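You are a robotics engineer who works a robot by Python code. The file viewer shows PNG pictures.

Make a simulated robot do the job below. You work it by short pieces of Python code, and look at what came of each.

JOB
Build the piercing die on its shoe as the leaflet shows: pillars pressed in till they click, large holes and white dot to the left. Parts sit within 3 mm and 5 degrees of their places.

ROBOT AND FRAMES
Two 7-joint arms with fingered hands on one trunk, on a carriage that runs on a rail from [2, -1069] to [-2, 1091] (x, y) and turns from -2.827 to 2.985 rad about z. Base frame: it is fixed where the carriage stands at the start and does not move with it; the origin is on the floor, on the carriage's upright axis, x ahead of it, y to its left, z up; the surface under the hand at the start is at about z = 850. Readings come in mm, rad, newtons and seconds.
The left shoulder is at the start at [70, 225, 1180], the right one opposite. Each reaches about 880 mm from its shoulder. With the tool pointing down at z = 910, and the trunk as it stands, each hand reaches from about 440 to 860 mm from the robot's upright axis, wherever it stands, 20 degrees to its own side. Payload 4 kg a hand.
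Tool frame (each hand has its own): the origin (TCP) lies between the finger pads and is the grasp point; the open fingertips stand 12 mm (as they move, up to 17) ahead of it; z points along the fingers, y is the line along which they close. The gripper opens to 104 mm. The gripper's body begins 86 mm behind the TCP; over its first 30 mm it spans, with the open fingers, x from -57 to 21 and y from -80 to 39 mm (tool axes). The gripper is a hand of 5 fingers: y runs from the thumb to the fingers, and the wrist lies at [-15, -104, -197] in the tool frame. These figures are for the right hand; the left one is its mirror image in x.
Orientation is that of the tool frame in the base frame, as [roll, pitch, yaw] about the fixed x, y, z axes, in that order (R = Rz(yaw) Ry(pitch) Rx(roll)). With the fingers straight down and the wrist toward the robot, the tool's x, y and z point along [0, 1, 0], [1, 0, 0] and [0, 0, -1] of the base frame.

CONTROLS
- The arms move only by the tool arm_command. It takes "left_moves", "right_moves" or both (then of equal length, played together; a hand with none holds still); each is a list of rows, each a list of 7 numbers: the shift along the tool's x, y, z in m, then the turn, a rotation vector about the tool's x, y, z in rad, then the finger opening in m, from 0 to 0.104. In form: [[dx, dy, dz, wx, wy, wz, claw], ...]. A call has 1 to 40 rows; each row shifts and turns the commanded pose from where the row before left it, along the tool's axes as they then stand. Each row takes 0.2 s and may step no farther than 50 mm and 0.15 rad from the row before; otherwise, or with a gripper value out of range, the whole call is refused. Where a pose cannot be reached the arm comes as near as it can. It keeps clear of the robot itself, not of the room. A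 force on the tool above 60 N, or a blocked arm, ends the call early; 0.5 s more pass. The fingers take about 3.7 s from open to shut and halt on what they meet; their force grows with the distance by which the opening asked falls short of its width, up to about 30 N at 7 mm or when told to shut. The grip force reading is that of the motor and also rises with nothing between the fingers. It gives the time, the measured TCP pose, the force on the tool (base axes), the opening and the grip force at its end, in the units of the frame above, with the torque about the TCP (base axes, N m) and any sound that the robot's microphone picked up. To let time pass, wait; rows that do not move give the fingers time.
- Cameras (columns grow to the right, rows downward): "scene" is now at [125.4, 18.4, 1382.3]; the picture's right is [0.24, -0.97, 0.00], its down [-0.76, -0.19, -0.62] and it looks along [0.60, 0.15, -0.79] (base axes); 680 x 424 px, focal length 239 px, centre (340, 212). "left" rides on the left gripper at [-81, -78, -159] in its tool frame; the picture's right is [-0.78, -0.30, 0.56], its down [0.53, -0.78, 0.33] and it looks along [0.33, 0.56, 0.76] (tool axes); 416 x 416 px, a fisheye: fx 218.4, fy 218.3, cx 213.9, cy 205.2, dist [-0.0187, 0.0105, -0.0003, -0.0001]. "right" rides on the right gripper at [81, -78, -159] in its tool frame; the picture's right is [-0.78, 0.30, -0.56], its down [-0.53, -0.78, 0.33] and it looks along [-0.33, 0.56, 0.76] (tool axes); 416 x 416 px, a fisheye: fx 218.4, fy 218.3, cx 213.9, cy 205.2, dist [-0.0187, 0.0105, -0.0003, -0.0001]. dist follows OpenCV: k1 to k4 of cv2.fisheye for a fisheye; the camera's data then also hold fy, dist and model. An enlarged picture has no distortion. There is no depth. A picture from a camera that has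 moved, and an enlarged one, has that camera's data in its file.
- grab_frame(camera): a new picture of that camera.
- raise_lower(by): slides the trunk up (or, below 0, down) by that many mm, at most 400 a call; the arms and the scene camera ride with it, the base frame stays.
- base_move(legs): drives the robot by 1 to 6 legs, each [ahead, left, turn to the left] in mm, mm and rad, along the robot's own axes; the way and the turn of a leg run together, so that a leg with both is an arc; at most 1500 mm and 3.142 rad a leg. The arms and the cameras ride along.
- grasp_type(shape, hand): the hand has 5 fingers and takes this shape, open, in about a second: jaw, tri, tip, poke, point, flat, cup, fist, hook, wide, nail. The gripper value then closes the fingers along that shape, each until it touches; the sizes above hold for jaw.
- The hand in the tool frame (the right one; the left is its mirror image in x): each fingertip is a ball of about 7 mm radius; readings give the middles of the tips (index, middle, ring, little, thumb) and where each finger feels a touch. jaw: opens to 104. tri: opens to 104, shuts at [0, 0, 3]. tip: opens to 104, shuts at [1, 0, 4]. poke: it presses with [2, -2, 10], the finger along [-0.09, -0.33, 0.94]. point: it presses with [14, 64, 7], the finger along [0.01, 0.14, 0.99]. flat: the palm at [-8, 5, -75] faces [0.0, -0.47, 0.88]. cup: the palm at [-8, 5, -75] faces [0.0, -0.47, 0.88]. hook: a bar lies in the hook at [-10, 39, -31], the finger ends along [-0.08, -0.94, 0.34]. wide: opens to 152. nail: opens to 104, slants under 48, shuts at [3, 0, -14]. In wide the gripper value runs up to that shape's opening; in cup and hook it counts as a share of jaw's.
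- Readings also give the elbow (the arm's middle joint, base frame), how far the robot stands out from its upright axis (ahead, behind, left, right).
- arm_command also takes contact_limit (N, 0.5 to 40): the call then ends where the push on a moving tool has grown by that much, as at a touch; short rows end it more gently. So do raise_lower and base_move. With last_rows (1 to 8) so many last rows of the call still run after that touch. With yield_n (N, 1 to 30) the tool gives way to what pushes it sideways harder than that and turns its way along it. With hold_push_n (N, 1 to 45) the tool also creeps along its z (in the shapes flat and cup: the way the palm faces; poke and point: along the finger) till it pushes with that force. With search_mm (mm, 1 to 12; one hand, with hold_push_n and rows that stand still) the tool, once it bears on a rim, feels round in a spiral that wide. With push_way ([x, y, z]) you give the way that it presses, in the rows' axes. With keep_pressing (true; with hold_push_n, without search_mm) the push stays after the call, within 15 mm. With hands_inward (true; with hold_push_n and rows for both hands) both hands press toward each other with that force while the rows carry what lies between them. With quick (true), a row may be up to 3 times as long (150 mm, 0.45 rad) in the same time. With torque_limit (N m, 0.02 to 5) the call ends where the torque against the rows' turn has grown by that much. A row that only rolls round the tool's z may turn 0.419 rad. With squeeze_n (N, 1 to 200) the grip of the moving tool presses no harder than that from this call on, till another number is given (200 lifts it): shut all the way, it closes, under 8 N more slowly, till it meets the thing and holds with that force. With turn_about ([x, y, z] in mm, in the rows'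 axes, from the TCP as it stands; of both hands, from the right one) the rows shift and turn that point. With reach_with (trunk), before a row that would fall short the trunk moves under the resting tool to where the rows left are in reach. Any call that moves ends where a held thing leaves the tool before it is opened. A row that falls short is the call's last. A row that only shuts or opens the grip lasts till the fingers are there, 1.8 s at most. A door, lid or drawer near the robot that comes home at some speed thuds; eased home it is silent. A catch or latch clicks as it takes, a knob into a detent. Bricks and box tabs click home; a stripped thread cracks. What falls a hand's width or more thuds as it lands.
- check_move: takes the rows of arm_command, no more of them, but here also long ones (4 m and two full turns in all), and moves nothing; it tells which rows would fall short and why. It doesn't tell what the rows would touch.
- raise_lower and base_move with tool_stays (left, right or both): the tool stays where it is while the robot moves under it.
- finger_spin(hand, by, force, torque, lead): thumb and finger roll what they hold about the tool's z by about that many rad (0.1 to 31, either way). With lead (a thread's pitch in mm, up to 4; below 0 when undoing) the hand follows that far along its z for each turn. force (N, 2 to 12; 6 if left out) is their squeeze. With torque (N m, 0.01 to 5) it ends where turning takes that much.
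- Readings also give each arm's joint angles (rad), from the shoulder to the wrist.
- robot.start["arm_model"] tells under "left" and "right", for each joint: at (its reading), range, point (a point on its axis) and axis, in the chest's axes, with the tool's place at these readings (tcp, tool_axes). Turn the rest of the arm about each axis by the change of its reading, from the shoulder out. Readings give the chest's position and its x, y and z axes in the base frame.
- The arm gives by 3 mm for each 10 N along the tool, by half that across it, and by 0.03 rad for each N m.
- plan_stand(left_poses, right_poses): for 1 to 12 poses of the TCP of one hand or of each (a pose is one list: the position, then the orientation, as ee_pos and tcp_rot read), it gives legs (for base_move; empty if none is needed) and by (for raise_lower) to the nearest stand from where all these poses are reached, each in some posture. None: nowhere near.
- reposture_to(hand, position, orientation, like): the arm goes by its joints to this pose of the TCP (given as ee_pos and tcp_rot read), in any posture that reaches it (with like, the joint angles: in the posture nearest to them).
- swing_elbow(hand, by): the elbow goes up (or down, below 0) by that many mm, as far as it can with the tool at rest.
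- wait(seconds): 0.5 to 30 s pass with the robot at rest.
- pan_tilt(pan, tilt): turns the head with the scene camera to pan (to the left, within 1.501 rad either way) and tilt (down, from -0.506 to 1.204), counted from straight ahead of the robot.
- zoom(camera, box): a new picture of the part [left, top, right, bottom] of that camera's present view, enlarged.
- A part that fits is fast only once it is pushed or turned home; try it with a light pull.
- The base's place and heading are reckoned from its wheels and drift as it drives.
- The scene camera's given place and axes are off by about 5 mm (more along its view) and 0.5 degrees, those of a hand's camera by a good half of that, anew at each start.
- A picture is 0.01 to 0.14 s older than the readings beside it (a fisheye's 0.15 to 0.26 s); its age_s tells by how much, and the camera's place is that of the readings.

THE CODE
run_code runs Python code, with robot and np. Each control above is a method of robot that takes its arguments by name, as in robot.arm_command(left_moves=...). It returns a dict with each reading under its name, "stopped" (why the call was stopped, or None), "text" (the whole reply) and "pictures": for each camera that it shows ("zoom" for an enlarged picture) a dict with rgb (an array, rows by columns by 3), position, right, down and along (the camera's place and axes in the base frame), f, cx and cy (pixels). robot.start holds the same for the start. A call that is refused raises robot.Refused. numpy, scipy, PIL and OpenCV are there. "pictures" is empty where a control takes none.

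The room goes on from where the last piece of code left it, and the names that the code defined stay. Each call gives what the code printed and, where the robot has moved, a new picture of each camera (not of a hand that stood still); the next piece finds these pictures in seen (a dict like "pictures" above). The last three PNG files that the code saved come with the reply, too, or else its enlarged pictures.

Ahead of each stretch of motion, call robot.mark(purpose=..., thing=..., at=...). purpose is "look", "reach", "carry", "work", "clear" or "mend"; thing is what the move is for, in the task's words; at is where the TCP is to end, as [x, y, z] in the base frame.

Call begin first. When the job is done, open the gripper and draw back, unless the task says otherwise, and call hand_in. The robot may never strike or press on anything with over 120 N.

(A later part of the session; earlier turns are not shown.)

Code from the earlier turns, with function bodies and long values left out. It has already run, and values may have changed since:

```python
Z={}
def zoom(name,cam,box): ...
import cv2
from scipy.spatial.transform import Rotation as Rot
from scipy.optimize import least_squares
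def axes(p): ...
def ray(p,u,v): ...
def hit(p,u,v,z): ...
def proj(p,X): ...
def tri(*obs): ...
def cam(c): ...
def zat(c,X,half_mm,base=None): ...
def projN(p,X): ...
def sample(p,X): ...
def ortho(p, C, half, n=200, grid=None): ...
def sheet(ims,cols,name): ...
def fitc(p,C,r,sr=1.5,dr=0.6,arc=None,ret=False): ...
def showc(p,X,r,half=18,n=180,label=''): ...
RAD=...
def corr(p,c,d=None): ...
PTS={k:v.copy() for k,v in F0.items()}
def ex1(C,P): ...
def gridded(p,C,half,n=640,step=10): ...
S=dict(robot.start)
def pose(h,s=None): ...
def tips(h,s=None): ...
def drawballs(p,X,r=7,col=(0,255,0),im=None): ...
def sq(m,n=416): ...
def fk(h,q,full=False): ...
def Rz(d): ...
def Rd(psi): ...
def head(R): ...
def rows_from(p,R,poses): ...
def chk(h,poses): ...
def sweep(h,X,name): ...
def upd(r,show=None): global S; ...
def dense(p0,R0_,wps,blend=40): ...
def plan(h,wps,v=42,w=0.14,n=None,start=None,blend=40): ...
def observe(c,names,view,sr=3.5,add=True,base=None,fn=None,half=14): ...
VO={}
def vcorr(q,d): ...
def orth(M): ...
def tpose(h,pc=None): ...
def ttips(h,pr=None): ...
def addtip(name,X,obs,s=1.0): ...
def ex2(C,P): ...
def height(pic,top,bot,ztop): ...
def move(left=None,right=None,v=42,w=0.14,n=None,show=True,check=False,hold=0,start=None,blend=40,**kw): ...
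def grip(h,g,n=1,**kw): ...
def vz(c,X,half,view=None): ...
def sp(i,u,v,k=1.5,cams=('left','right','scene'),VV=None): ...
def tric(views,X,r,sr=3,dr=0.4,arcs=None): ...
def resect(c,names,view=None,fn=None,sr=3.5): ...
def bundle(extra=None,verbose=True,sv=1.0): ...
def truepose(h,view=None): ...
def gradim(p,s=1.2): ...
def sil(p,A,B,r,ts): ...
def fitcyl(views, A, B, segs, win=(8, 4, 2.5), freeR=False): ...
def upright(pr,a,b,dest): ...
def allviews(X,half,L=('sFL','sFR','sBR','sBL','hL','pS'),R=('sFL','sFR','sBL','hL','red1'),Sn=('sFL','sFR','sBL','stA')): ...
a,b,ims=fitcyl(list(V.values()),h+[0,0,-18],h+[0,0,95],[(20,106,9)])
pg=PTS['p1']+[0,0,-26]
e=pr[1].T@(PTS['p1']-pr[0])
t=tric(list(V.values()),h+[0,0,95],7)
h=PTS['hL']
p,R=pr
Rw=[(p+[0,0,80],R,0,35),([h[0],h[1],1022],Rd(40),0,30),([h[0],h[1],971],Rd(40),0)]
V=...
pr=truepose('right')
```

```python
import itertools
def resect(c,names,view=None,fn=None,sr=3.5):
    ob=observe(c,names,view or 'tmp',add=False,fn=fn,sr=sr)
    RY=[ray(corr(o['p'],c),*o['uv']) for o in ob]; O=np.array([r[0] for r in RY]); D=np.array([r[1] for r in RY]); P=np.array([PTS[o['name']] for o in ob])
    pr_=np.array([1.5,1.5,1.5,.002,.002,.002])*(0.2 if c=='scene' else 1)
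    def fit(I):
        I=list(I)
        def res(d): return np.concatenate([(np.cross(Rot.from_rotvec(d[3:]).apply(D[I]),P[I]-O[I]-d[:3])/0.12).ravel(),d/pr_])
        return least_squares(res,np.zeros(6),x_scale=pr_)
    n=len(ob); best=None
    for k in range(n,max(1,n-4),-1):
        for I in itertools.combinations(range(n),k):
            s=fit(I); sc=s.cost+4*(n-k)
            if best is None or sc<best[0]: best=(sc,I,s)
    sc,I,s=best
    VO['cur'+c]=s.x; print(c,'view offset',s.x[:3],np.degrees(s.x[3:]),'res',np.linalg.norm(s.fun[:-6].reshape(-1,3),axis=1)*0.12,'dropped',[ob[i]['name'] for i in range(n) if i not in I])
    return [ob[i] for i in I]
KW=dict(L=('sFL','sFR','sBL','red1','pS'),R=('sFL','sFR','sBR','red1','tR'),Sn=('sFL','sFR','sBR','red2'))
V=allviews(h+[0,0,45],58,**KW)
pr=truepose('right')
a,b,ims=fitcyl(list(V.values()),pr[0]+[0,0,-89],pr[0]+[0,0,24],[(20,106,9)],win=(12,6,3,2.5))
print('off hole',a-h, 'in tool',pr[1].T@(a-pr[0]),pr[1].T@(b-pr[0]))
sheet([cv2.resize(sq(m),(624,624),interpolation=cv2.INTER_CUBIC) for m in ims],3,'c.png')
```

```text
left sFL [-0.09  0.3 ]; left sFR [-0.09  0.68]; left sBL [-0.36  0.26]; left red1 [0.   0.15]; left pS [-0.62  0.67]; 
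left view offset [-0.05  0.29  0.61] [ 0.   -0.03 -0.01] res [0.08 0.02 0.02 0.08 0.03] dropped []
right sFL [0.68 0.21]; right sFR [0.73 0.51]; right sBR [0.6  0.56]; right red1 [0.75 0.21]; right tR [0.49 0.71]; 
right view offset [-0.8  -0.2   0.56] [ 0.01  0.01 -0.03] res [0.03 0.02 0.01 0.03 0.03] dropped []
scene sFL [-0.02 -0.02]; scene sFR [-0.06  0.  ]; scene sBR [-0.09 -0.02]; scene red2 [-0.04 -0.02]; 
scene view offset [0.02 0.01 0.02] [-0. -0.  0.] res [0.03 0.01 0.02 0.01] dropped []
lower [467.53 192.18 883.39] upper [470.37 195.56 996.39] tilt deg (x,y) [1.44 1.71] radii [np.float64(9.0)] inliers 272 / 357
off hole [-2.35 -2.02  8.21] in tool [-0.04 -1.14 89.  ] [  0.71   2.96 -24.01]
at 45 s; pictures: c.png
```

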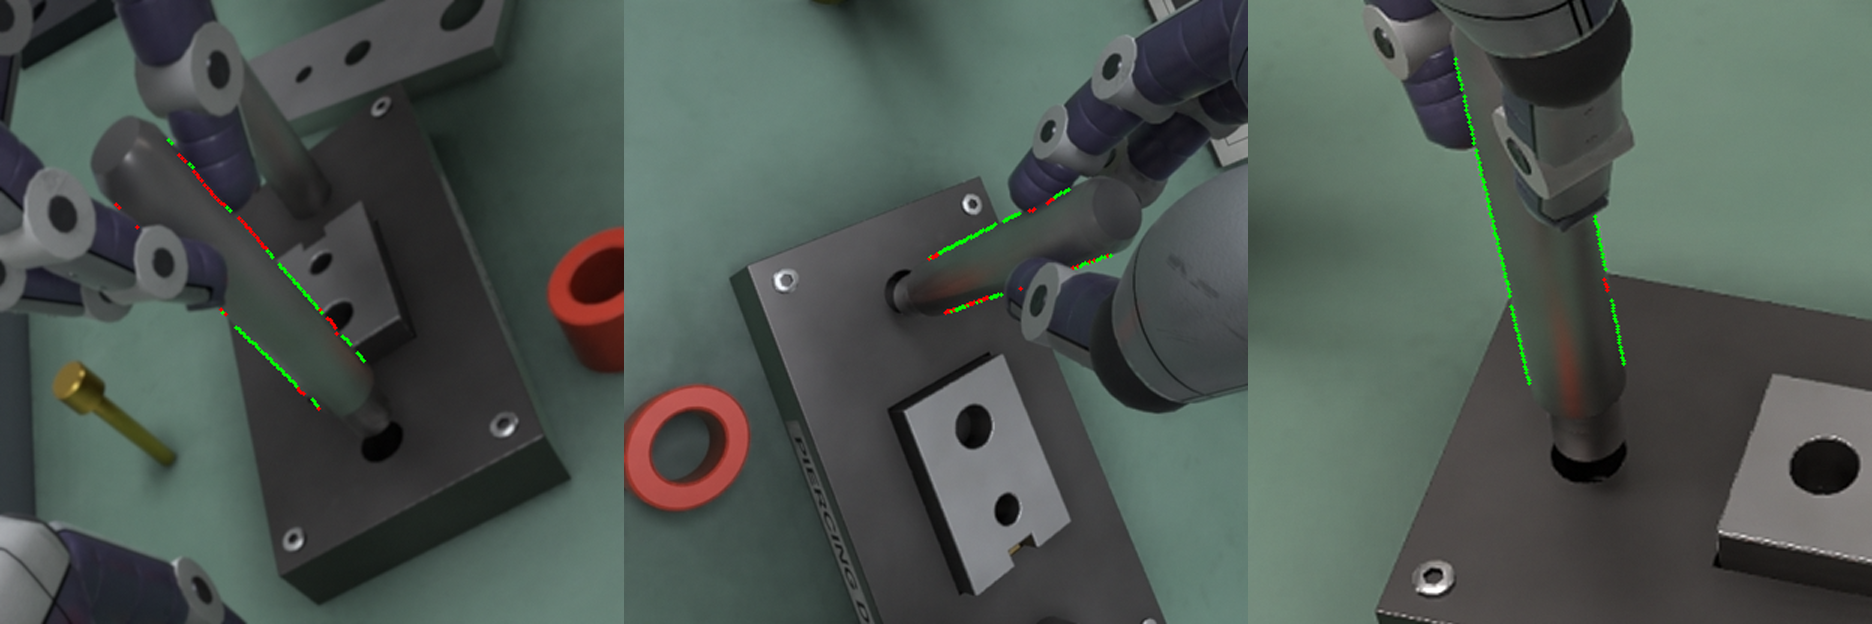

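```python
aT=pr[1].T@(a-pr[0]); bT=pr[1].T@(b-pr[0])
p2,R2=upright(pr,a,b,[h[0],h[1],880.5])
robot.mark(purpose='carry',thing='second pillar',at=(p2+[0,0,-20]).tolist())
r=move(right=[(p2,R2,0,1),(p2+[0,0,-20],R2,0)],v=3.5,w=0.02,start={'right':pr},contact_limit=6,hold=2)
V=allviews(h+[0,0,40],58,**KW)
pr=truepose('right'); print('true',pr[0],'aim',p2)
a,b,ims=fitcyl(list(V.values()),pr[0]+pr[1]@aT,pr[0]+pr[1]@bT,[(20,106,9)])
print('off hole',a-h, 'in tool',pr[1].T@(a-pr[0]),pr[1].T@(b-pr[0]))
sheet([cv2.resize(sq(m),(624,624),interpolation=cv2.INTER_CUBIC) for m in ims],3,'c.png')
```

```text
time_s: 47.3
right_ee_pos: [471.0, 192.3, 949.1]
right_tcp_rot: [3.105, -0.01, 2.274]
right_ft_force: [-0.3, 0.1, -2.4]
right_mean force: [0.43, 0.11, -1.75]
right_wrist_torque: [0.02, 0.03, -0.03]
right_grip_width: 8.5
right_gripper_force: 14.6
right_shape: tri
right_fingertips: [[9.2, 10.7, 3.8], [-10.2, 9.1, 3.0], [-24.6, -5.0, -64.7], [-37.2, -4.6, -69.9], [0.4, -13.6, 3.7]]
right_touch: [[6.1, 7.8, 4.6], [-6.3, 6.1, 5.1], -, -, [0.3, -8.0, 3.1]]
right_joint angles: [1.311, 0.012, -1.438, 1.691, 0.777, -1.316, 0.972]
right_elbow: [399.0, -211.2, 1098.0]
right joints allow a turn about the tool's z of: [1.222, -2.094]
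chest position: [0.0, 0.6, 1182.6]
right rows 11 at [471.51 193.77 948.53] off aim [ 2.87  1.34 -0.96] [0.27 0.18 0.01] stopped None
left sFL [-0.24  0.39]; left sFR [-0.24  0.6 ]; left sBL [-0.45  0.3 ]; left red1 [-0.15  0.19]; left pS [-1.63  2.78]; 
left view offset [0.06 0.08 0.48] [ 0.01 -0.04 -0.  ] res [0.09 0.01 0.03 0.08] dropped ['pS']
right sFL [1.76 0.66]; right sFR [1.74 1.35]; right sBR [1.44 1.39]; right red1 [1.89 0.73]; right tR [1.33 1.57]; 
right view offset [-2.08 -0.53  0.87] [-0.04 -0.01 -0.02] res [0.02 0.03 0.02 0.03 0.03] dropped []
scene sFL [-0.02 -0.02]; scene sFR [-0.06 -0.02]; scene sBR [-0.06 -0.02]; scene red2 [-0.04 -0.02]; 
scene view offset [0.02 0.01 0.01] [-0. -0.  0.] res [0.02 0.01 0.01 0.01] dropped []
true [469.46 193.09 949.42] aim [468.64 192.43 969.48]
lower [469.45 194.56 860.44] upper [471.11 194.54 973.52] tilt deg (x,y) [ 0.84 -0.01] radii [np.float64(9.0)] inliers 256 / 355
off hole [ -0.43   0.36 -14.74] in tool [ 0.09 -2.31 88.96] [  0.32   3.08 -24.01]
at 47 s; pictures: scene, right, c.png
```

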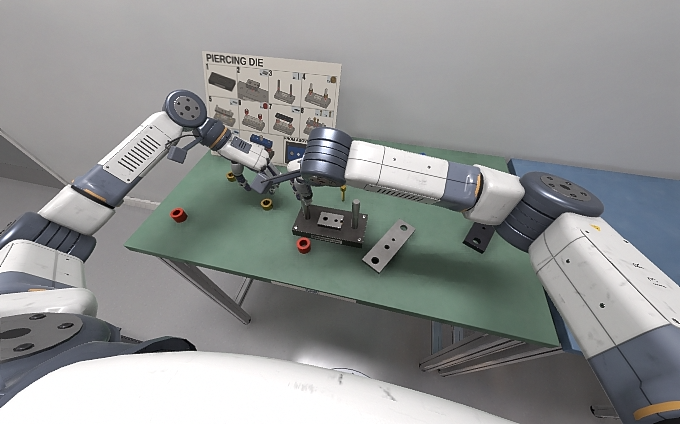

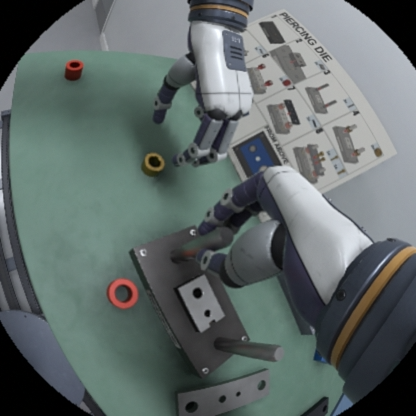

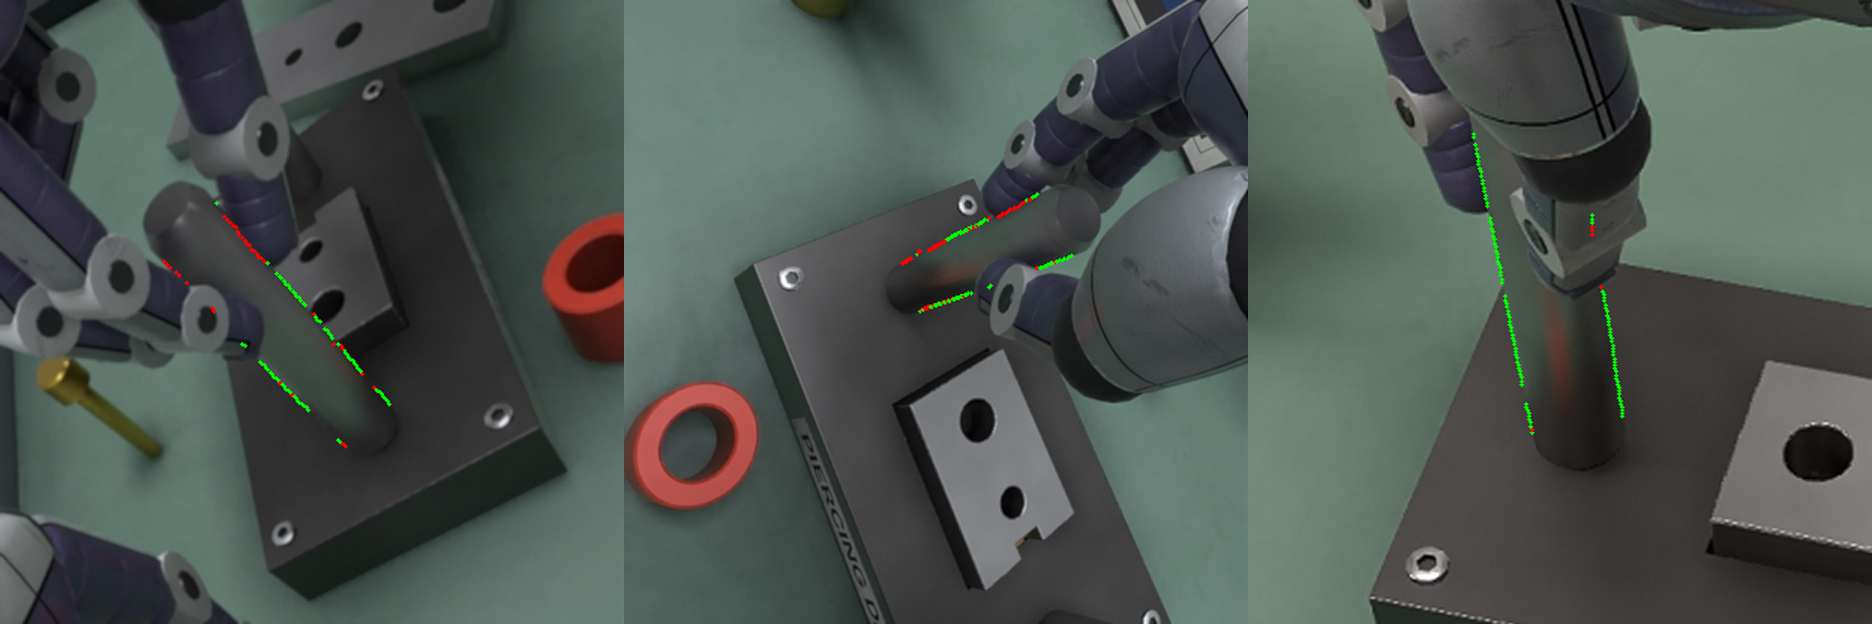

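```python
p3=pr[0]+[-0.7,-0.2,0]
robot.mark(purpose='work',thing='second pillar',at=(p3+[0,0,-3]).tolist())
r=move(right=[(p3+[0,0,-1.5],pr[1],0,1),(p3+[0,0,-13],pr[1],0)],v=2,start={'right':pr},contact_limit=28,hold=2,squeeze_n=20)
```

```text
time_s: 49.9
right_ee_pos: [468.6, 192.3, 946.7]
right_tcp_rot: [3.093, -0.007, 2.274]
right_ft_force: [-0.4, -1.6, 15.0]
right_mean force: [-0.34, -0.53, 15.14]
right_wrist_torque: [-0.06, -0.08, 0.03]
right_grip_width: 9.9
right_gripper_force: 19.8
right_shape: tri
right_fingertips: [[7.8, 10.8, 3.9], [-10.2, 9.1, 3.0], [-24.6, -5.0, -64.7], [-37.2, -4.6, -69.9], [-0.9, -12.8, 3.3]]
right_touch: [[5.5, 8.0, 4.1], [-6.5, 5.8, 7.2], -, -, [-0.9, -9.1, 2.2]]
right_joint angles: [1.3, 0.016, -1.442, 1.696, 0.756, -1.306, 0.977]
right_elbow: [398.1, -210.9, 1093.0]
right joints allow a turn about the tool's z of: [1.222, -2.094]
chest position: [-1.5, -0.4, 1182.2]
heard: snap
right rows 10 at [470.7  194.39 945.79] off aim [1.95 1.5  9.37] [ 0.36 -0.68  0.14] stopped None
at 50 s; pictures: scene, right
```

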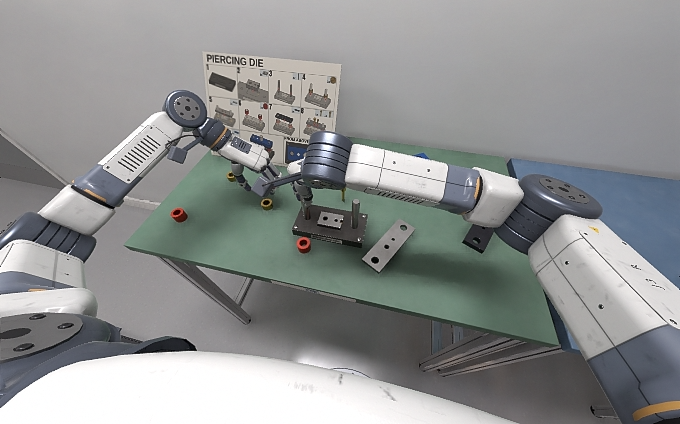

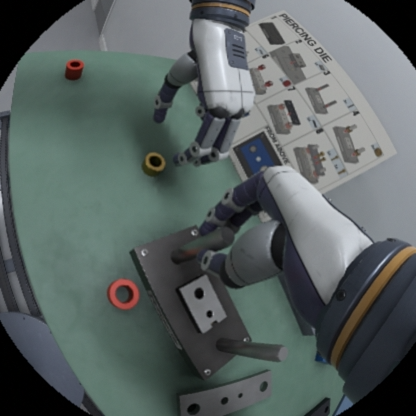

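```python
p,R=tpose('right')
robot.mark(purpose='work',thing='second pillar',at=(p+[0,0,1]).tolist())
r=move(right=[(p+[0,0,12.5],R,0)],v=3,contact_limit=24,hold=2)
Sc=corr(Z['strip'],'scene'); zt=PTS['stA'][2]
cs=[hit(Sc,u,v,zt) for u,v in [(158,311),(280,404),(538,94),(423,22)]]
print(cs,[np.linalg.norm(cs[i]-cs[i-1]).round(1) for i in range(4)])
for k in ['stA','stB','br1','br2','red1','red2','bkA','bkB','blA','blB','shank','pL','pS']: print(k,PTS[k])
```

```text
time_s: 51.9
right_ee_pos: [469.8, 194.1, 946.3]
right_tcp_rot: [3.106, -0.008, 2.274]
right_ft_force: [-1.0, 2.8, -3.1]
right_mean force: [-0.12, 2.86, -3.52]
right_wrist_torque: [0.01, -0.03, 0.04]
right_grip_width: 9.3
right_gripper_force: 20.3
right_shape: tri
right_fingertips: [[7.8, 10.8, 3.9], [-9.1, 9.6, 4.0], [-24.6, -5.0, -64.7], [-37.2, -4.6, -69.9], [-0.9, -12.8, 3.3]]
right_touch: [[5.1, 7.8, 3.9], [-6.5, 7.0, 7.1], -, -, [-0.6, -8.3, 3.5]]
right_joint angles: [1.304, 0.014, -1.436, 1.696, 0.77, -1.319, 0.972]
right_elbow: [400.5, -211.4, 1094.7]
right joints allow a turn about the tool's z of: [1.222, -2.094]
chest position: [0.3, 1.0, 1183.2]
right rows 7 at [469.58 194.11 946.77] off aim [ -1.12  -0.28 -11.52] [-0.48  0.63 -0.13] stopped None
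[array([391.56,  35.69, 860.54]), array([367.99,  -8.11, 860.54]), array([508.79, -84.04, 860.54]), array([532.32, -40.7 , 860.54])] [np.float64(160.1), np.float64(49.7), np.float64(160.0), np.float64(49.3)]
stA [395.63   5.32 860.54]
stB [504.67 -53.74 860.54]
br1 [498.29 324.65 867.46]
br2 [579.73 477.5  867.5 ]
red1 [394.27 180.56 874.76]
red2 [407.41 538.72 874.74]
bkA [ 614.91 -285.69  864.51]
bkB [ 503.55 -231.21  864.5 ]
blA [ 681.3  -151.92  872.18]
blB [783.87 -82.32 872.17]
shank [ 732.67 -117.13  902.55]
pL [704.75  10.85 909.53]
pS [567.44 121.46 909.49]
at 52 s; pictures: scene
```

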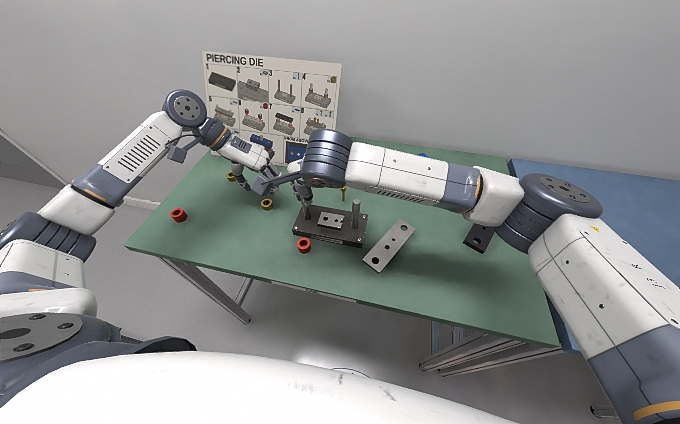

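```python
p,R=tpose('right')
r=move(right=[(p+[0,0,3.5],R,0)],v=3,contact_limit=8,hold=2)
resect('left',['sFL','sFR','sBL','red1','br1'])
pl=truepose('left'); print(pl[0],pl[1].T@(PTS['br1']-pl[0]))
def drawpts(p,X,col=(0,255,0),im=None,r=1):
    m=p['rgb'].copy() if im is None else im
    for uv in projN(p,np.array(X))-0.5:
        if np.all(np.abs(uv)<5000): cv2.circle(m,tuple(int(round(k)) for k in uv),r,col,-1)
    return m
X=[pl[0]+pl[1]@[0,y,-z] for z in range(0,101,10) for y in (-9,0,9)]
ims=[drawpts(vz(c,pl[0]+[0,0,50],55),X,r=2) for c in ['scene','right','left']]
sheet([cv2.resize(sq(m),(624,624),interpolation=cv2.INTER_CUBIC) for m in ims],3,'c.png')
```

```text
time_s: 53.3
right_ee_pos: [468.6, 192.4, 948.3]
right_tcp_rot: [3.11, -0.008, 2.275]
right_ft_force: [-2.0, 2.3, -9.6]
right_mean force: [-1.97, 2.98, -8.99]
right_wrist_torque: [0.0, 0.0, -0.01]
right_grip_width: 6.9
right_gripper_force: 20.3
right_shape: tri
right_fingertips: [[7.2, 11.6, 4.6], [-9.1, 9.6, 4.0], [-24.6, -5.0, -64.7], [-37.2, -4.6, -69.9], [-1.0, -12.8, 3.0]]
right_touch: [[4.9, 8.9, 4.4], [-5.6, 6.8, 5.0], -, -, [-0.7, -8.2, 2.8]]
right_joint angles: [1.306, 0.014, -1.435, 1.696, 0.777, -1.321, 0.969]
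right_elbow: [398.5, -206.9, 1093.7]
right joints allow a turn about the tool's z of: [1.222, -2.094]
chest position: [0.5, 1.2, 1183.2]
right rows 4 at [468.9  193.64 947.4 ] off aim [-0.68 -0.47 -2.87] [-0.12  0.29  0.08] stopped None
left sFL [-0.09  0.17]; left sFR [-0.04  0.46]; left sBL [-0.36  0.06]; left red1 [ 0.04 -0.02]; left br1 [-0.57 -0.42]; 
left view offset [0.01 0.53 1.02] [ 0.05 -0.03 -0.03] res [0.12 0.03 0.07 0.07 0.08] dropped []
[499.67 327.97 924.56] [-1.92  2.98 57.1 ]
at 53 s; pictures: scene, c.png
```

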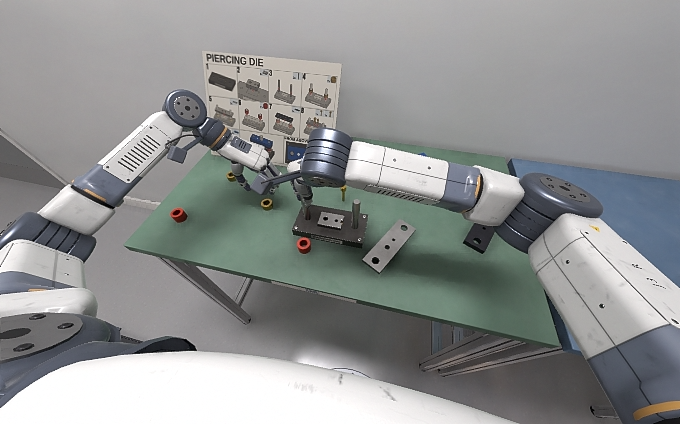

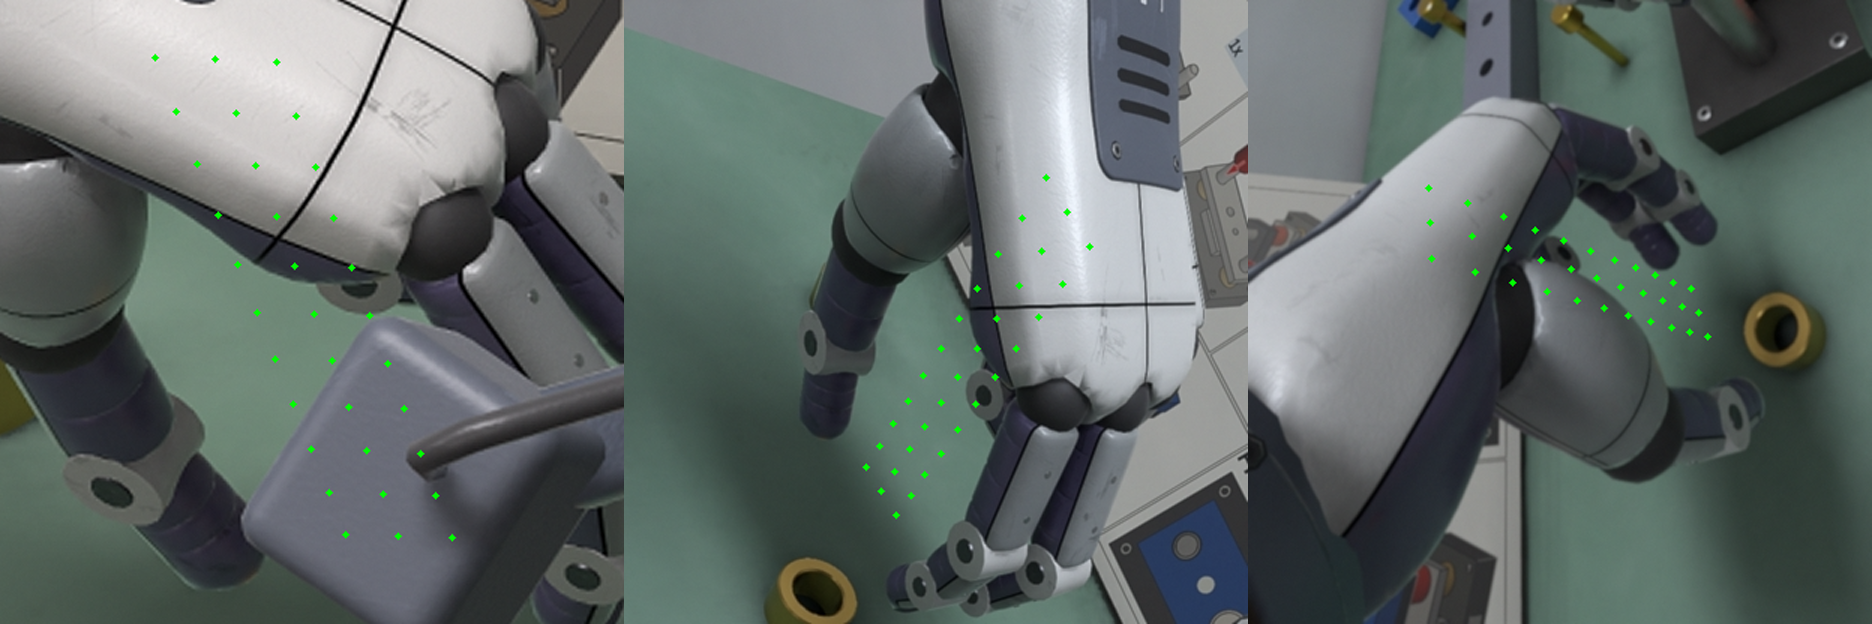

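```python
robot.mark(purpose='clear',thing='second pillar',at=[440,-120,1000])
r=grip('right',36); assert S['right_grip_width']>32
p,R=tpose('right'); resect('left',['sFL','sFR','sBL','red1','br1']); pl=truepose('left')
d=PTS['stA']-PTS['stB']; stH=np.degrees(np.arctan2(d[1],d[0]))
Rw=[(p+[0,0,80],R,36,28),([455,30,1028],Rd(52),66,50),([440,-120,1000],Rd(stH-90),66)]
g=np.array([PTS['br1'][0],PTS['br1'][1],864.5])
Lw=[(g+[0,0,25],Rd(-80),47,10),(g,Rd(-80),47)]
robot.mark(purpose='reach',thing='brass bush',at=g.tolist())
r=move(left=Lw,right=Rw,start={'left':pl},hold=2)
resect('left',['sFL','sFR','sBL','red1','pS'],fn='b.png'); pl=truepose('left'); print(pl[0],'bush in tool',pl[1].T@(PTS['br1']-pl[0]))
resect('right',['sFL','sFR','sBR','red1','tR','stA','stB'],fn='a.png'); resect('scene',['sFL','sFR','sBR'])
V={c:vz(c,h+[0,0,95],22,'cur'+c) for c in ['right','scene']}
t=tric(list(V.values()),h+[0,0,96],7); print(t); PTS['tL']=t[0]; RAD['tL']=7
```

```text
time_s: 55.7
right_ee_pos: [468.4, 192.2, 948.0]
right_tcp_rot: [3.11, -0.008, 2.275]
right_ft_force: [-0.1, -0.1, -0.2]
right_mean force: [0.4, 0.6, -0.28]
right_wrist_torque: [-0.02, 0.0, -0.03]
right_grip_width: 36.8
right_gripper_force: 0.0
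right_shape: tri
right_fingertips: [[8.7, 25.1, 4.3], [-8.5, 25.9, 4.0], [-25.4, -7.4, -57.3], [-36.5, -7.7, -62.3], [-0.8, -26.4, 2.3]]
right_joint angles: [1.304, 0.01, -1.435, 1.693, 0.775, -1.321, 0.967]
right_elbow: [397.2, -209.4, 1094.4]
right joints allow a turn about the tool's z of: [1.222, -2.094]
chest position: [-0.8, 0.6, 1184.2]
at [468.69 193.41 947.1 ] 40.28
left sFL [-0.13  0.38]; left sFR [-0.06  0.72]; left sBL [-0.32  0.35]; left red1 [-0.06  0.13]; left br1 [-0.55 -0.04]; 
left view offset [0.06 0.25 0.63] [ 0.01 -0.05 -0.05] res [0.11 0.04 0.08 0.1  0.07] dropped []
time_s: 58.6
left_ee_pos: [500.2, 323.7, 865.2]
left_tcp_rot: [-3.141, 0.0, 0.175]
left_ft_force: [0.3, 0.0, -0.1]
left_mean force: [0.18, -0.09, 0.09]
left_wrist_torque: [0.01, 0.0, 0.01]
left_grip_width: 46.9
left_gripper_force: 0.1
left_shape: tri
left_fingertips: [[-8.6, 30.0, 4.0], [8.8, 30.6, 4.3], [25.0, -6.4, -56.2], [37.5, -7.8, -62.2], [-0.2, -31.7, 3.3]]
left_joint angles: [0.564, 1.005, -0.518, 1.604, 1.677, -1.396, -1.11]
left_elbow: [186.7, 509.0, 1032.6]
right_ee_pos: [438.4, -122.2, 1004.4]
right_tcp_rot: [3.134, -0.001, 2.643]
right_ft_force: [-0.1, -0.2, 0.4]
right_mean force: [-0.11, 0.06, 0.14]
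right_wrist_torque: [-0.03, 0.01, 0.02]
right_grip_width: 65.1
right_gripper_force: 0.0
right_shape: tri
right_fingertips: [[8.7, 40.6, 4.4], [-9.4, 40.2, 3.4], [-24.9, -6.6, -56.6], [-36.5, -7.7, -62.3], [-0.4, -40.6, 2.7]]
right_joint angles: [1.208, 0.988, -1.084, 2.213, 1.454, -1.183, 0.101]
right_elbow: [259.1, -502.4, 1120.5]
left joints allow a turn about the tool's z of: [2.269, -2.443]
right joints allow a turn about the tool's z of: [3.142, -3.316]
trunk travel left (down, up): [-677.0, 263.0]
robot x, y, heading: [-1.3, -3.7, -0.001]
stands out: [565.0, 228.0, 1311.0, 1289.0]
chest position: [-0.9, 0.5, 1184.1]
chest axes: [[1.0, 0.0, 0.0001], [0.0, 1.0, 0.0001], [-0.0001, -0.0001, 1.0]]
head pan, tilt: [0.239, 0.902]
left rows 12 at [499.83 325.11 865.78] off aim [1.54 0.45 1.28] [-0.08  0.01 -0.01] stopped None
right rows 12 at [ 438.61 -121.58 1004.44] off aim [-1.39 -1.58  4.44] [ 0.38 -0.18 -0.  ] stopped None
left sFL [ 0.57 -1.08]; left sFR [ 0.44 -2.63]; left sBL [ 1.05 -1.18]; left red1 [ 0.21 -1.56]; left pS [ 1.96 -2.76]; 
left view offset [-0.41 -0.26 -1.  ] [0.04 0.   0.04] res [0.08 0.03 0.04 0.09 0.04] dropped []
[499.45 325.03 864.72] bush in tool [-1.2   0.17 -2.74]
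right sFL [0.06 1.28]; right sFR [0.09 0.83]; right sBR [0.24 0.88]; right red1 [0.04 1.31]; right tR [0.38 1.08]; right stA [0.15 0.78]; right stB [0.29 0.7 ]; 
right view offset [-0.22 -0.24 -0.45] [-0.04 -0.03 -0.04] res [0.03 0.06 0.03 0.06 0.01 0.06 0.02] dropped []
scene sFL [ 0.06 -0.02]; scene sFR [-0.02 -0.02]; scene sBR [ 0.06 -0.02]; 
scene view offset [-0.01  0.01 -0.01] [-0.  0.  0.] res [0.02 0.04 0.02] dropped []
(array([469.83, 194.21, 971.61]), array([0., 0.]), np.float64(7.0))
at 59 s; pictures: scene, right, left, b.png, a.png
```

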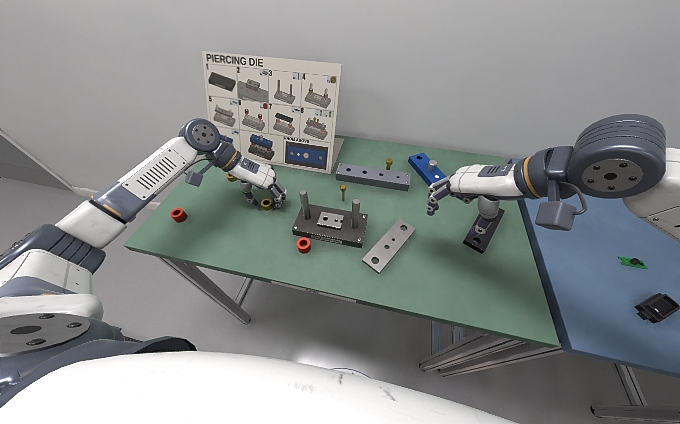

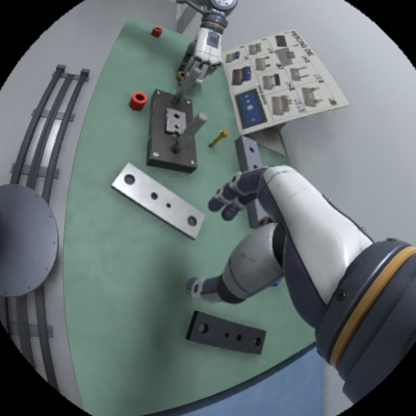

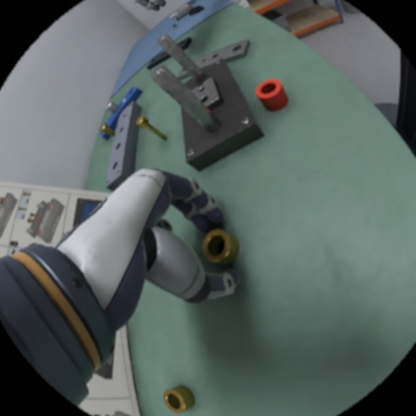

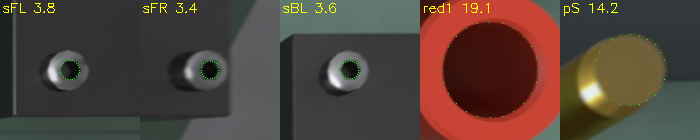

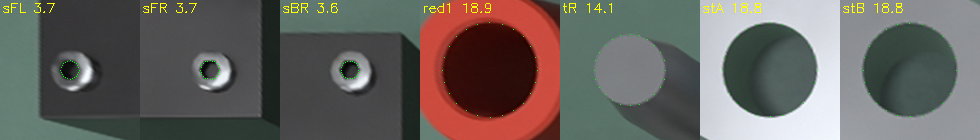

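```python
r=grip('left',0,squeeze_n=10)
if S['left_gripper_force']<7: r=grip('left',0)
assert S['left_gripper_force']>6
p,R=pl; t=PTS['tL']
Lw=[(p+[0,-10,140],R,0,60),([t[0],t[1],1012],Rd(-80),0,18),([t[0],t[1],991],Rd(-80),0)]
robot.mark(purpose='carry',thing='brass bush',at=[t[0],t[1],908])
r=move(left=Lw,v=34,start={'left':pl},hold=2)
KW=dict(L=('sFL','sFR','tR','red1','stA'),R=('sFL','sFR','sBR','red1','tR'),Sn=('sFL','sFR','sBR'))
V=allviews(t+[0,0,12],24,**KW)
pl=truepose('left'); print(pl[0])
sheet([cv2.resize(sq(V[c]['rgb']),(624,624),interpolation=cv2.INTER_CUBIC) for c in V],3,'c.png')
```

```text
time_s: 60.6
left_ee_pos: [500.4, 323.8, 865.5]
left_tcp_rot: [-3.141, 0.0, 0.175]
left_ft_force: [-0.4, 0.8, 0.4]
left_mean force: [-0.22, 0.0, 0.2]
left_wrist_torque: [0.04, -0.03, -0.01]
left_grip_width: 20.8
left_gripper_force: 6.9
left_shape: tri
left_fingertips: [[-9.2, 16.0, 4.4], [8.3, 16.0, 4.4], [24.8, -8.0, -61.1], [35.7, -8.0, -67.3], [-0.1, -22.4, 2.9]]
left_touch: [[-8.0, 10.9, 3.9], [6.9, 9.8, 4.9], -, -, [-0.8, -16.5, 3.2]]
left_joint angles: [0.565, 1.007, -0.518, 1.604, 1.677, -1.396, -1.11]
left_elbow: [187.1, 505.5, 1032.1]
left joints allow a turn about the tool's z of: [2.269, -2.443]
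chest position: [-0.7, 0.6, 1184.0]
at [500.05 325.16 866.01] -80.01
time_s: 61.0
left_ee_pos: [500.3, 323.8, 865.4]
left_tcp_rot: [-3.141, 0.0, 0.175]
left_ft_force: [-0.5, -0.7, -0.4]
left_mean force: [-0.12, 0.08, 0.02]
left_wrist_torque: [0.0, -0.03, 0.02]
left_grip_width: 20.9
left_gripper_force: 6.6
left_shape: tri
left_fingertips: [[-9.2, 16.0, 4.4], [8.3, 16.0, 4.4], [24.9, -7.0, -62.8], [36.1, -7.1, -69.0], [-0.1, -22.4, 2.9]]
left_touch: [[-7.3, 10.7, 4.2], [6.6, 10.3, 3.5], -, -, [-1.3, -16.9, 2.9]]
left_joint angles: [0.565, 1.007, -0.518, 1.606, 1.677, -1.396, -1.108]
left_elbow: [187.1, 505.5, 1032.1]
left joints allow a turn about the tool's z of: [2.269, -2.443]
chest position: [-0.8, 0.6, 1184.0]
at [499.98 325.21 866.  ] -80.0
time_s: 63.7
left_ee_pos: [469.8, 191.7, 991.7]
left_tcp_rot: [-3.141, 0.0, 0.175]
left_ft_force: [0.0, 0.2, -0.2]
left_mean force: [-0.17, 0.04, -0.4]
left_wrist_torque: [0.0, 0.01, -0.01]
left_grip_width: 21.3
left_gripper_force: 9.9
left_shape: tri
left_fingertips: [[-9.2, 16.0, 4.4], [8.5, 14.7, 3.8], [25.2, -4.0, -65.8], [36.8, -4.1, -71.4], [-0.3, -20.9, 3.1]]
left_touch: [[-7.8, 12.0, 5.0], [7.0, 11.1, 3.8], -, -, [-1.7, -16.3, 3.4]]
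left_joint angles: [0.826, 0.88, -0.571, 1.955, 1.62, -1.522, -0.55]
left_elbow: [250.3, 482.2, 1042.0]
left joints allow a turn about the tool's z of: [2.793, -3.142]
chest position: [-0.7, 0.5, 1184.0]
left rows 11 at [469.15 192.33 991.56] off aim [-0.68 -1.88  0.56] [0.01 0.14 0.15] stopped None
left sFL [-0.64 -0.38]; left sFR [-0.51 -0.49]; left tR [-0.23 -0.62]; left red1 [-0.69 -0.58]; left stA [-0.43 -0.6 ]; 
left view offset [ 0.43  0.58 -0.44] [-0.03 -0.07 -0.07] res [0.03 0.06 0.07 0.08 0.03] dropped []
right sFL [0.54 1.09]; right sFR [0.45 0.69]; right sBR [0.58 0.71]; right red1 [0.51 1.07]; right tR [0.68 0.86]; 
right view offset [-0.29 -0.25 -0.33] [-0.04 -0.01  0.02] res [0.02 0.03 0.02 0.04 0.01] dropped []
scene sFL [0.09 0.07]; scene sFR [0.   0.04]; scene sBR [0.08 0.04]; 
scene view offset [-0.01 -0.02 -0.03] [-0.  0.  0.] res [0.03 0.04 0.02] dropped []
[469.7  192.71 991.27]
at 64 s; pictures: scene, left, c.png
```

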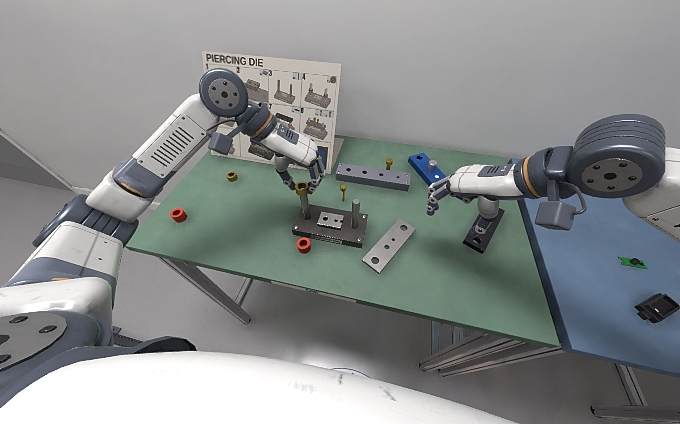

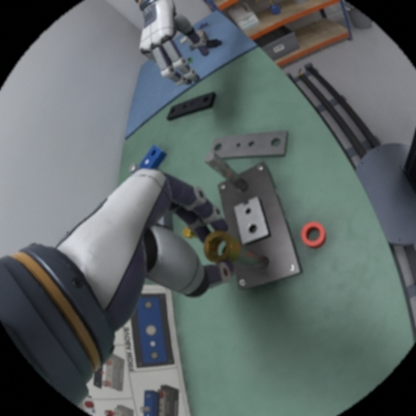

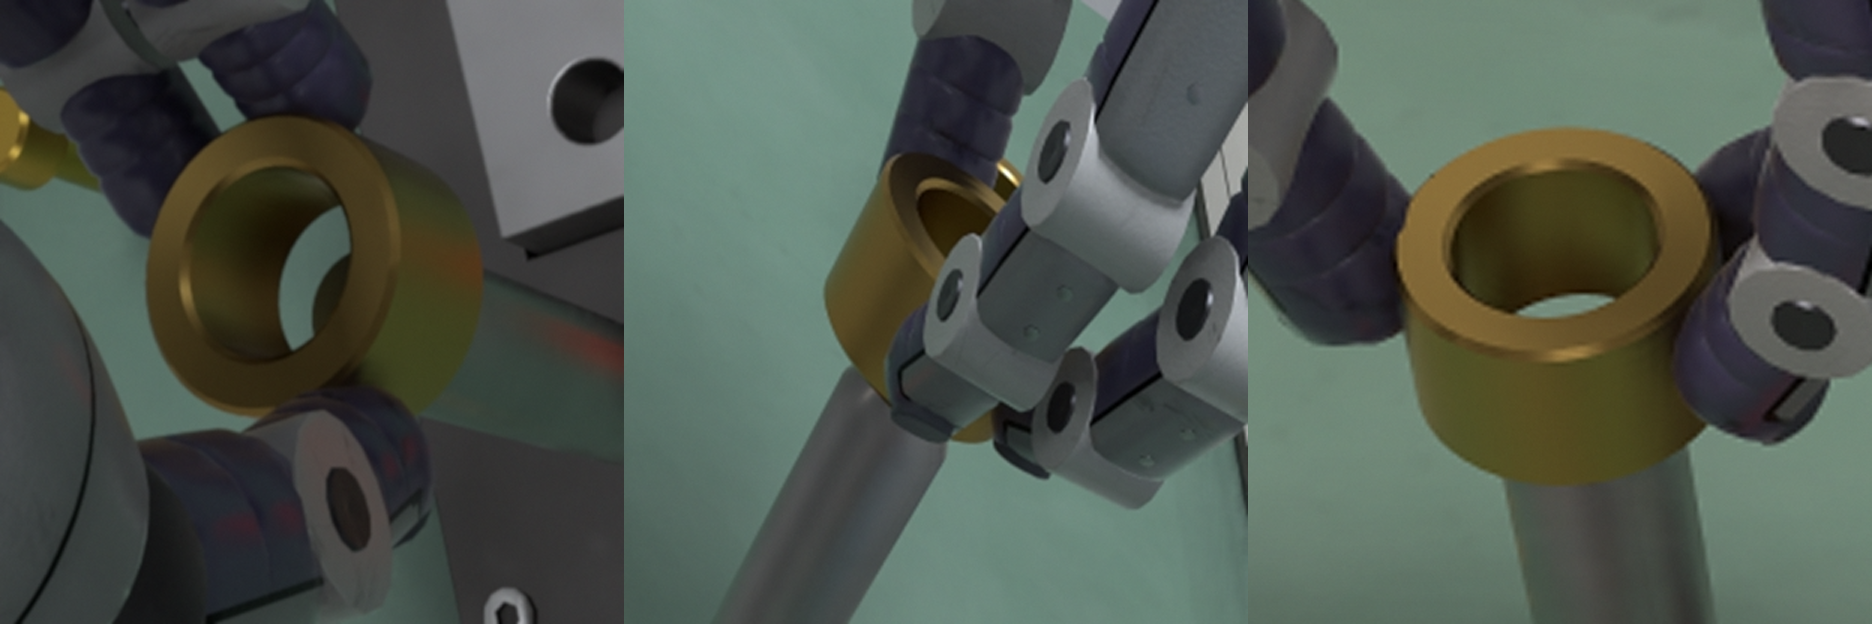

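```python
def circ(r,z,c=(0,0),a0=0,a1=360,n=72):
    a=np.radians(np.linspace(a0,a1,max(4,int(n*(a1-a0)/360)),endpoint=False))
    return np.stack([c[0]+r*np.cos(a),c[1]+r*np.sin(a),z+0*a],-1),np.stack([-np.sin(a),np.cos(a),0*a],-1)
def seg(A,B,step=2):
    A=np.array(A,float);B=np.array(B,float); L=np.linalg.norm(B-A); t=np.arange(step/2,L,step)[:,None]; d=(B-A)/L
    return A+t*d,np.tile(d,(len(t),1))
def fitbody(views,X0,Rb,curves,yaw=True,win=(1.5,0.8,0.5,0.4),thr=0.04):
    X0=np.array(X0,float); Gs=[gradim(p,1.5) for p in views]; x=np.zeros(6)
    def geo(x): return X0+x[:3],Rot.from_rotvec(x[3:]).as_matrix()@Rb
    for wn in win:
        X,R=geo(x); M=[]
        for vi,(p,(gx,gy)) in enumerate(zip(views,Gs)):
            H,W=p['rgb'].shape[:2]; cv=curves(R.T@(p['position']-X))
            B=np.concatenate([c[0] for c in cv]); T=np.concatenate([c[1] for c in cv])
            Pw=X+B@R.T; uv=projN(p,Pw); t=projN(p,Pw+0.1*T@R.T)-uv; t/=np.linalg.norm(t,axis=1)[:,None]; nn=np.stack([-t[:,1],t[:,0]],-1)
            k=p['f']/((Pw-p['position'])@p['along']); o=np.linspace(-wn,wn,41)
            Q=(uv[:,None,:]+o[None,:,None]*(nn*k[:,None])[:,None,:]-0.5).astype(np.float32)
            GX=cv2.remap(gx,Q[...,0],Q[...,1],cv2.INTER_LINEAR);GY=cv2.remap(gy,Q[...,0],Q[...,1],cv2.INTER_LINEAR)
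            g=np.linalg.norm(GX*nn[:,None,0:1]+GY*nn[:,None,1:2],axis=-1); gt=np.linalg.norm(GX*t[:,None,0:1]+GY*t[:,None,1:2],axis=-1)
            j=g.argmax(1); ii=np.arange(len(B))
            ok=(j>0)&(j<40)&(g[ii,j]>thr)&(gt[ii,j]<0.3*g[ii,j])&(uv[:,0]>10)&(uv[:,0]<W-10)&(uv[:,1]>10)&(uv[:,1]<H-10)
            M.append((vi,B[ok],(Q[ii,j]+0.5)[ok],nn[ok],k[ok]))
        def res(x):
            X,R=geo(x)
            return np.concatenate([((projN(views[vi],X+B@R.T)-E)*nn).sum(1)/k for vi,B,E,nn,k in M]+[[x[5]*(0 if yaw else 100)]])
        s=least_squares(res,x,loss='cauchy',f_scale=0.15,x_scale=[1,1,1,.03,.03,.03]); x=s.x
    X,R=geo(x); ims=[p['rgb'].copy() for p in views]; k0=0
    for vi,B,E,nn,k in M:
        for e,rr in zip(E,s.fun[k0:k0+len(B)]): cv2.circle(ims[vi],(int(e[0]),int(e[1])),1,(0,255,0) if abs(rr)<0.25 else (255,0,0),-1)
        k0+=len(B)
    print('body at',X,'tilt (x,y)',np.degrees(R[:2,2]),'x-heading',round(np.degrees(np.arctan2(R[1,0],R[0,0])),2),'inliers',(np.abs(s.fun)<0.25).sum(),'/',len(s.fun))
    return X,R,ims
def ringcurves(ro,ri,H,ch=0.9):
    def f(c):
        a=np.degrees(np.arctan2(c[1],c[0])); n=np.array([-c[1],c[0],0])/np.hypot(c[0],c[1])
        return [circ(ri,-ch,a0=a+95,a1=a+265),circ(ri+ch,0,a0=a-50,a1=a+50),circ(ro,-H+ch,a0=a-85,a1=a+85),circ(ri,-H+ch,a0=a+140,a1=a+220),
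                circ(ro-ch,0,a0=a+135,a1=a+225),circ(ro,-ch,a0=a+90,a1=a+125),circ(ro,-ch,a0=a+235,a1=a+270),seg(n*ro+[0,0,-2],n*ro+[0,0,-H+2],1),seg(-n*ro+[0,0,-2],-n*ro+[0,0,-H+2],1)]
    return f
c0=tric([V['left'],V['scene']],pl[0]+[0,0,2.7],9.6,sr=3.5); print(c0)
# sizes from the bush and spring still on the bench
zb=vz('scene',PTS['br2']-[0,0,6],24); zr=vz('scene',PTS['red1']-[0,0,10],26); zr2=vz('left',PTS['red1']-[0,0,10],26,'curleft')
print(fitc(zb,PTS['br2'],14.9,sr=0.3,dr=0.6,arc=(-40,130)),fitc(zr2,PTS['red1'],15.9,sr=0.3,dr=0.6,arc=(-180,0)))
X,R,ims=fitbody([V['left'],V['scene']],c0[0]+[0,0,0.6],np.eye(3),ringcurves(14.8,9.6,17.6),yaw=False)
sheet([cv2.resize(sq(m),(624,624),interpolation=cv2.INTER_CUBIC) for m in ims],2,'c.png')
```

```text
(array([467.88, 193.4 , 994.49]), array([0.16, 0.16]), np.float64(10.145833333333334))
(array([579.82, 477.54, 867.5 ]), np.float64(14.983333333333334)) (array([394.23, 180.46, 874.76]), np.float64(16.01666666666667))
body at [468.21 193.37 994.61] tilt (x,y) [ 2.3  -0.55] x-heading 0.01 inliers 150 / 198
at 64 s; pictures: c.png
```

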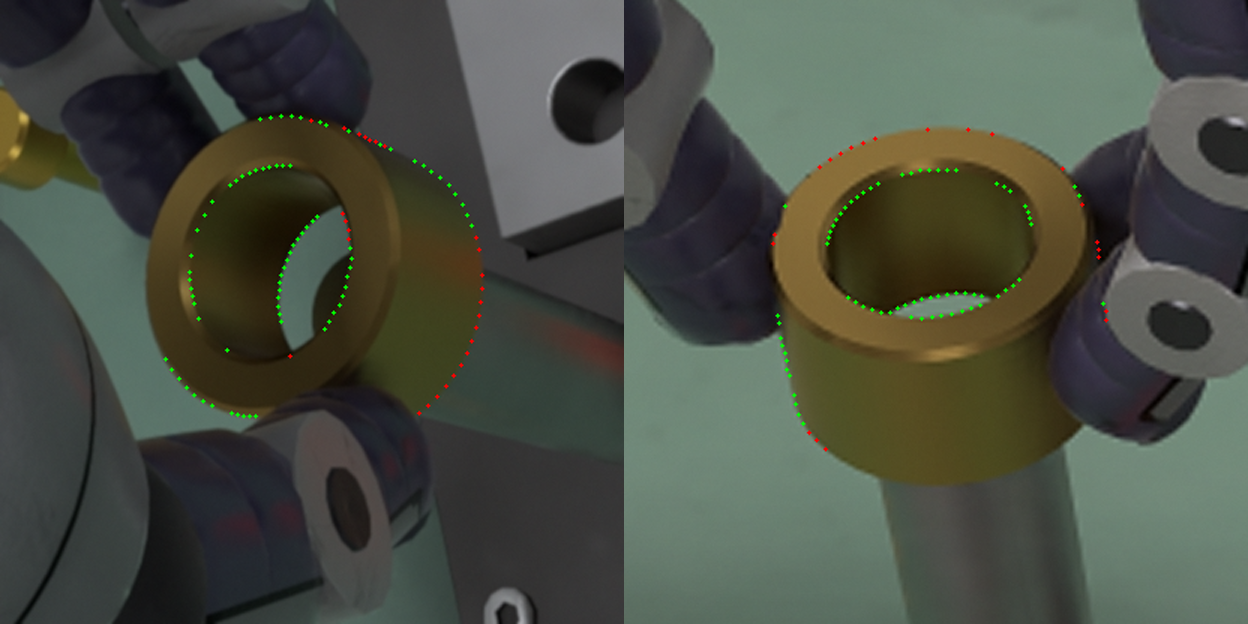

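```python
dl=np.array([t[0]-468.0,t[1]-193.4,0]); p,R=pl
e=p+dl; e[2]=905
robot.mark(purpose='carry',thing='brass bush',at=e.tolist())
r=move(left=[(p+dl+[0,0,-4],R,0,2),(e,R,0)],v=5,start={'left':pl},contact_limit=5)
sheet([sq(vz(c,[470,194,920],55)['rgb']) for c in ['left','right','scene']],3,'c.png')
```

```text
time_s: 68.2
left_ee_pos: [471.3, 192.5, 904.0]
left_tcp_rot: [3.141, 0.0, 0.175]
left_ft_force: [0.4, -0.4, -0.7]
left_wrist_torque: [-0.03, 0.01, 0.0]
left_grip_width: 21.3
left_gripper_force: 10.0
left_shape: tri
left_fingertips: [[-9.2, 16.0, 4.4], [8.5, 14.7, 3.8], [25.2, -4.0, -65.8], [36.8, -4.1, -71.4], [-0.3, -20.9, 3.1]]
left_touch: [[-8.2, 11.5, 4.1], [6.8, 10.8, 4.2], -, -, [-0.5, -15.7, 3.0]]
left_joint angles: [0.661, 0.894, -0.632, 1.918, 1.524, -1.363, -0.681]
left_elbow: [217.8, 484.6, 1018.8]
left joints allow a turn about the tool's z of: [2.793, -1.92]
chest position: [-0.7, 0.6, 1184.1]
left rows 20 at [470.95 194.24 904.81] off aim [-0.58  0.72 -0.19] [-0.06 -0.08  0.05] stopped None
at 68 s; pictures: scene, left, c.png
```

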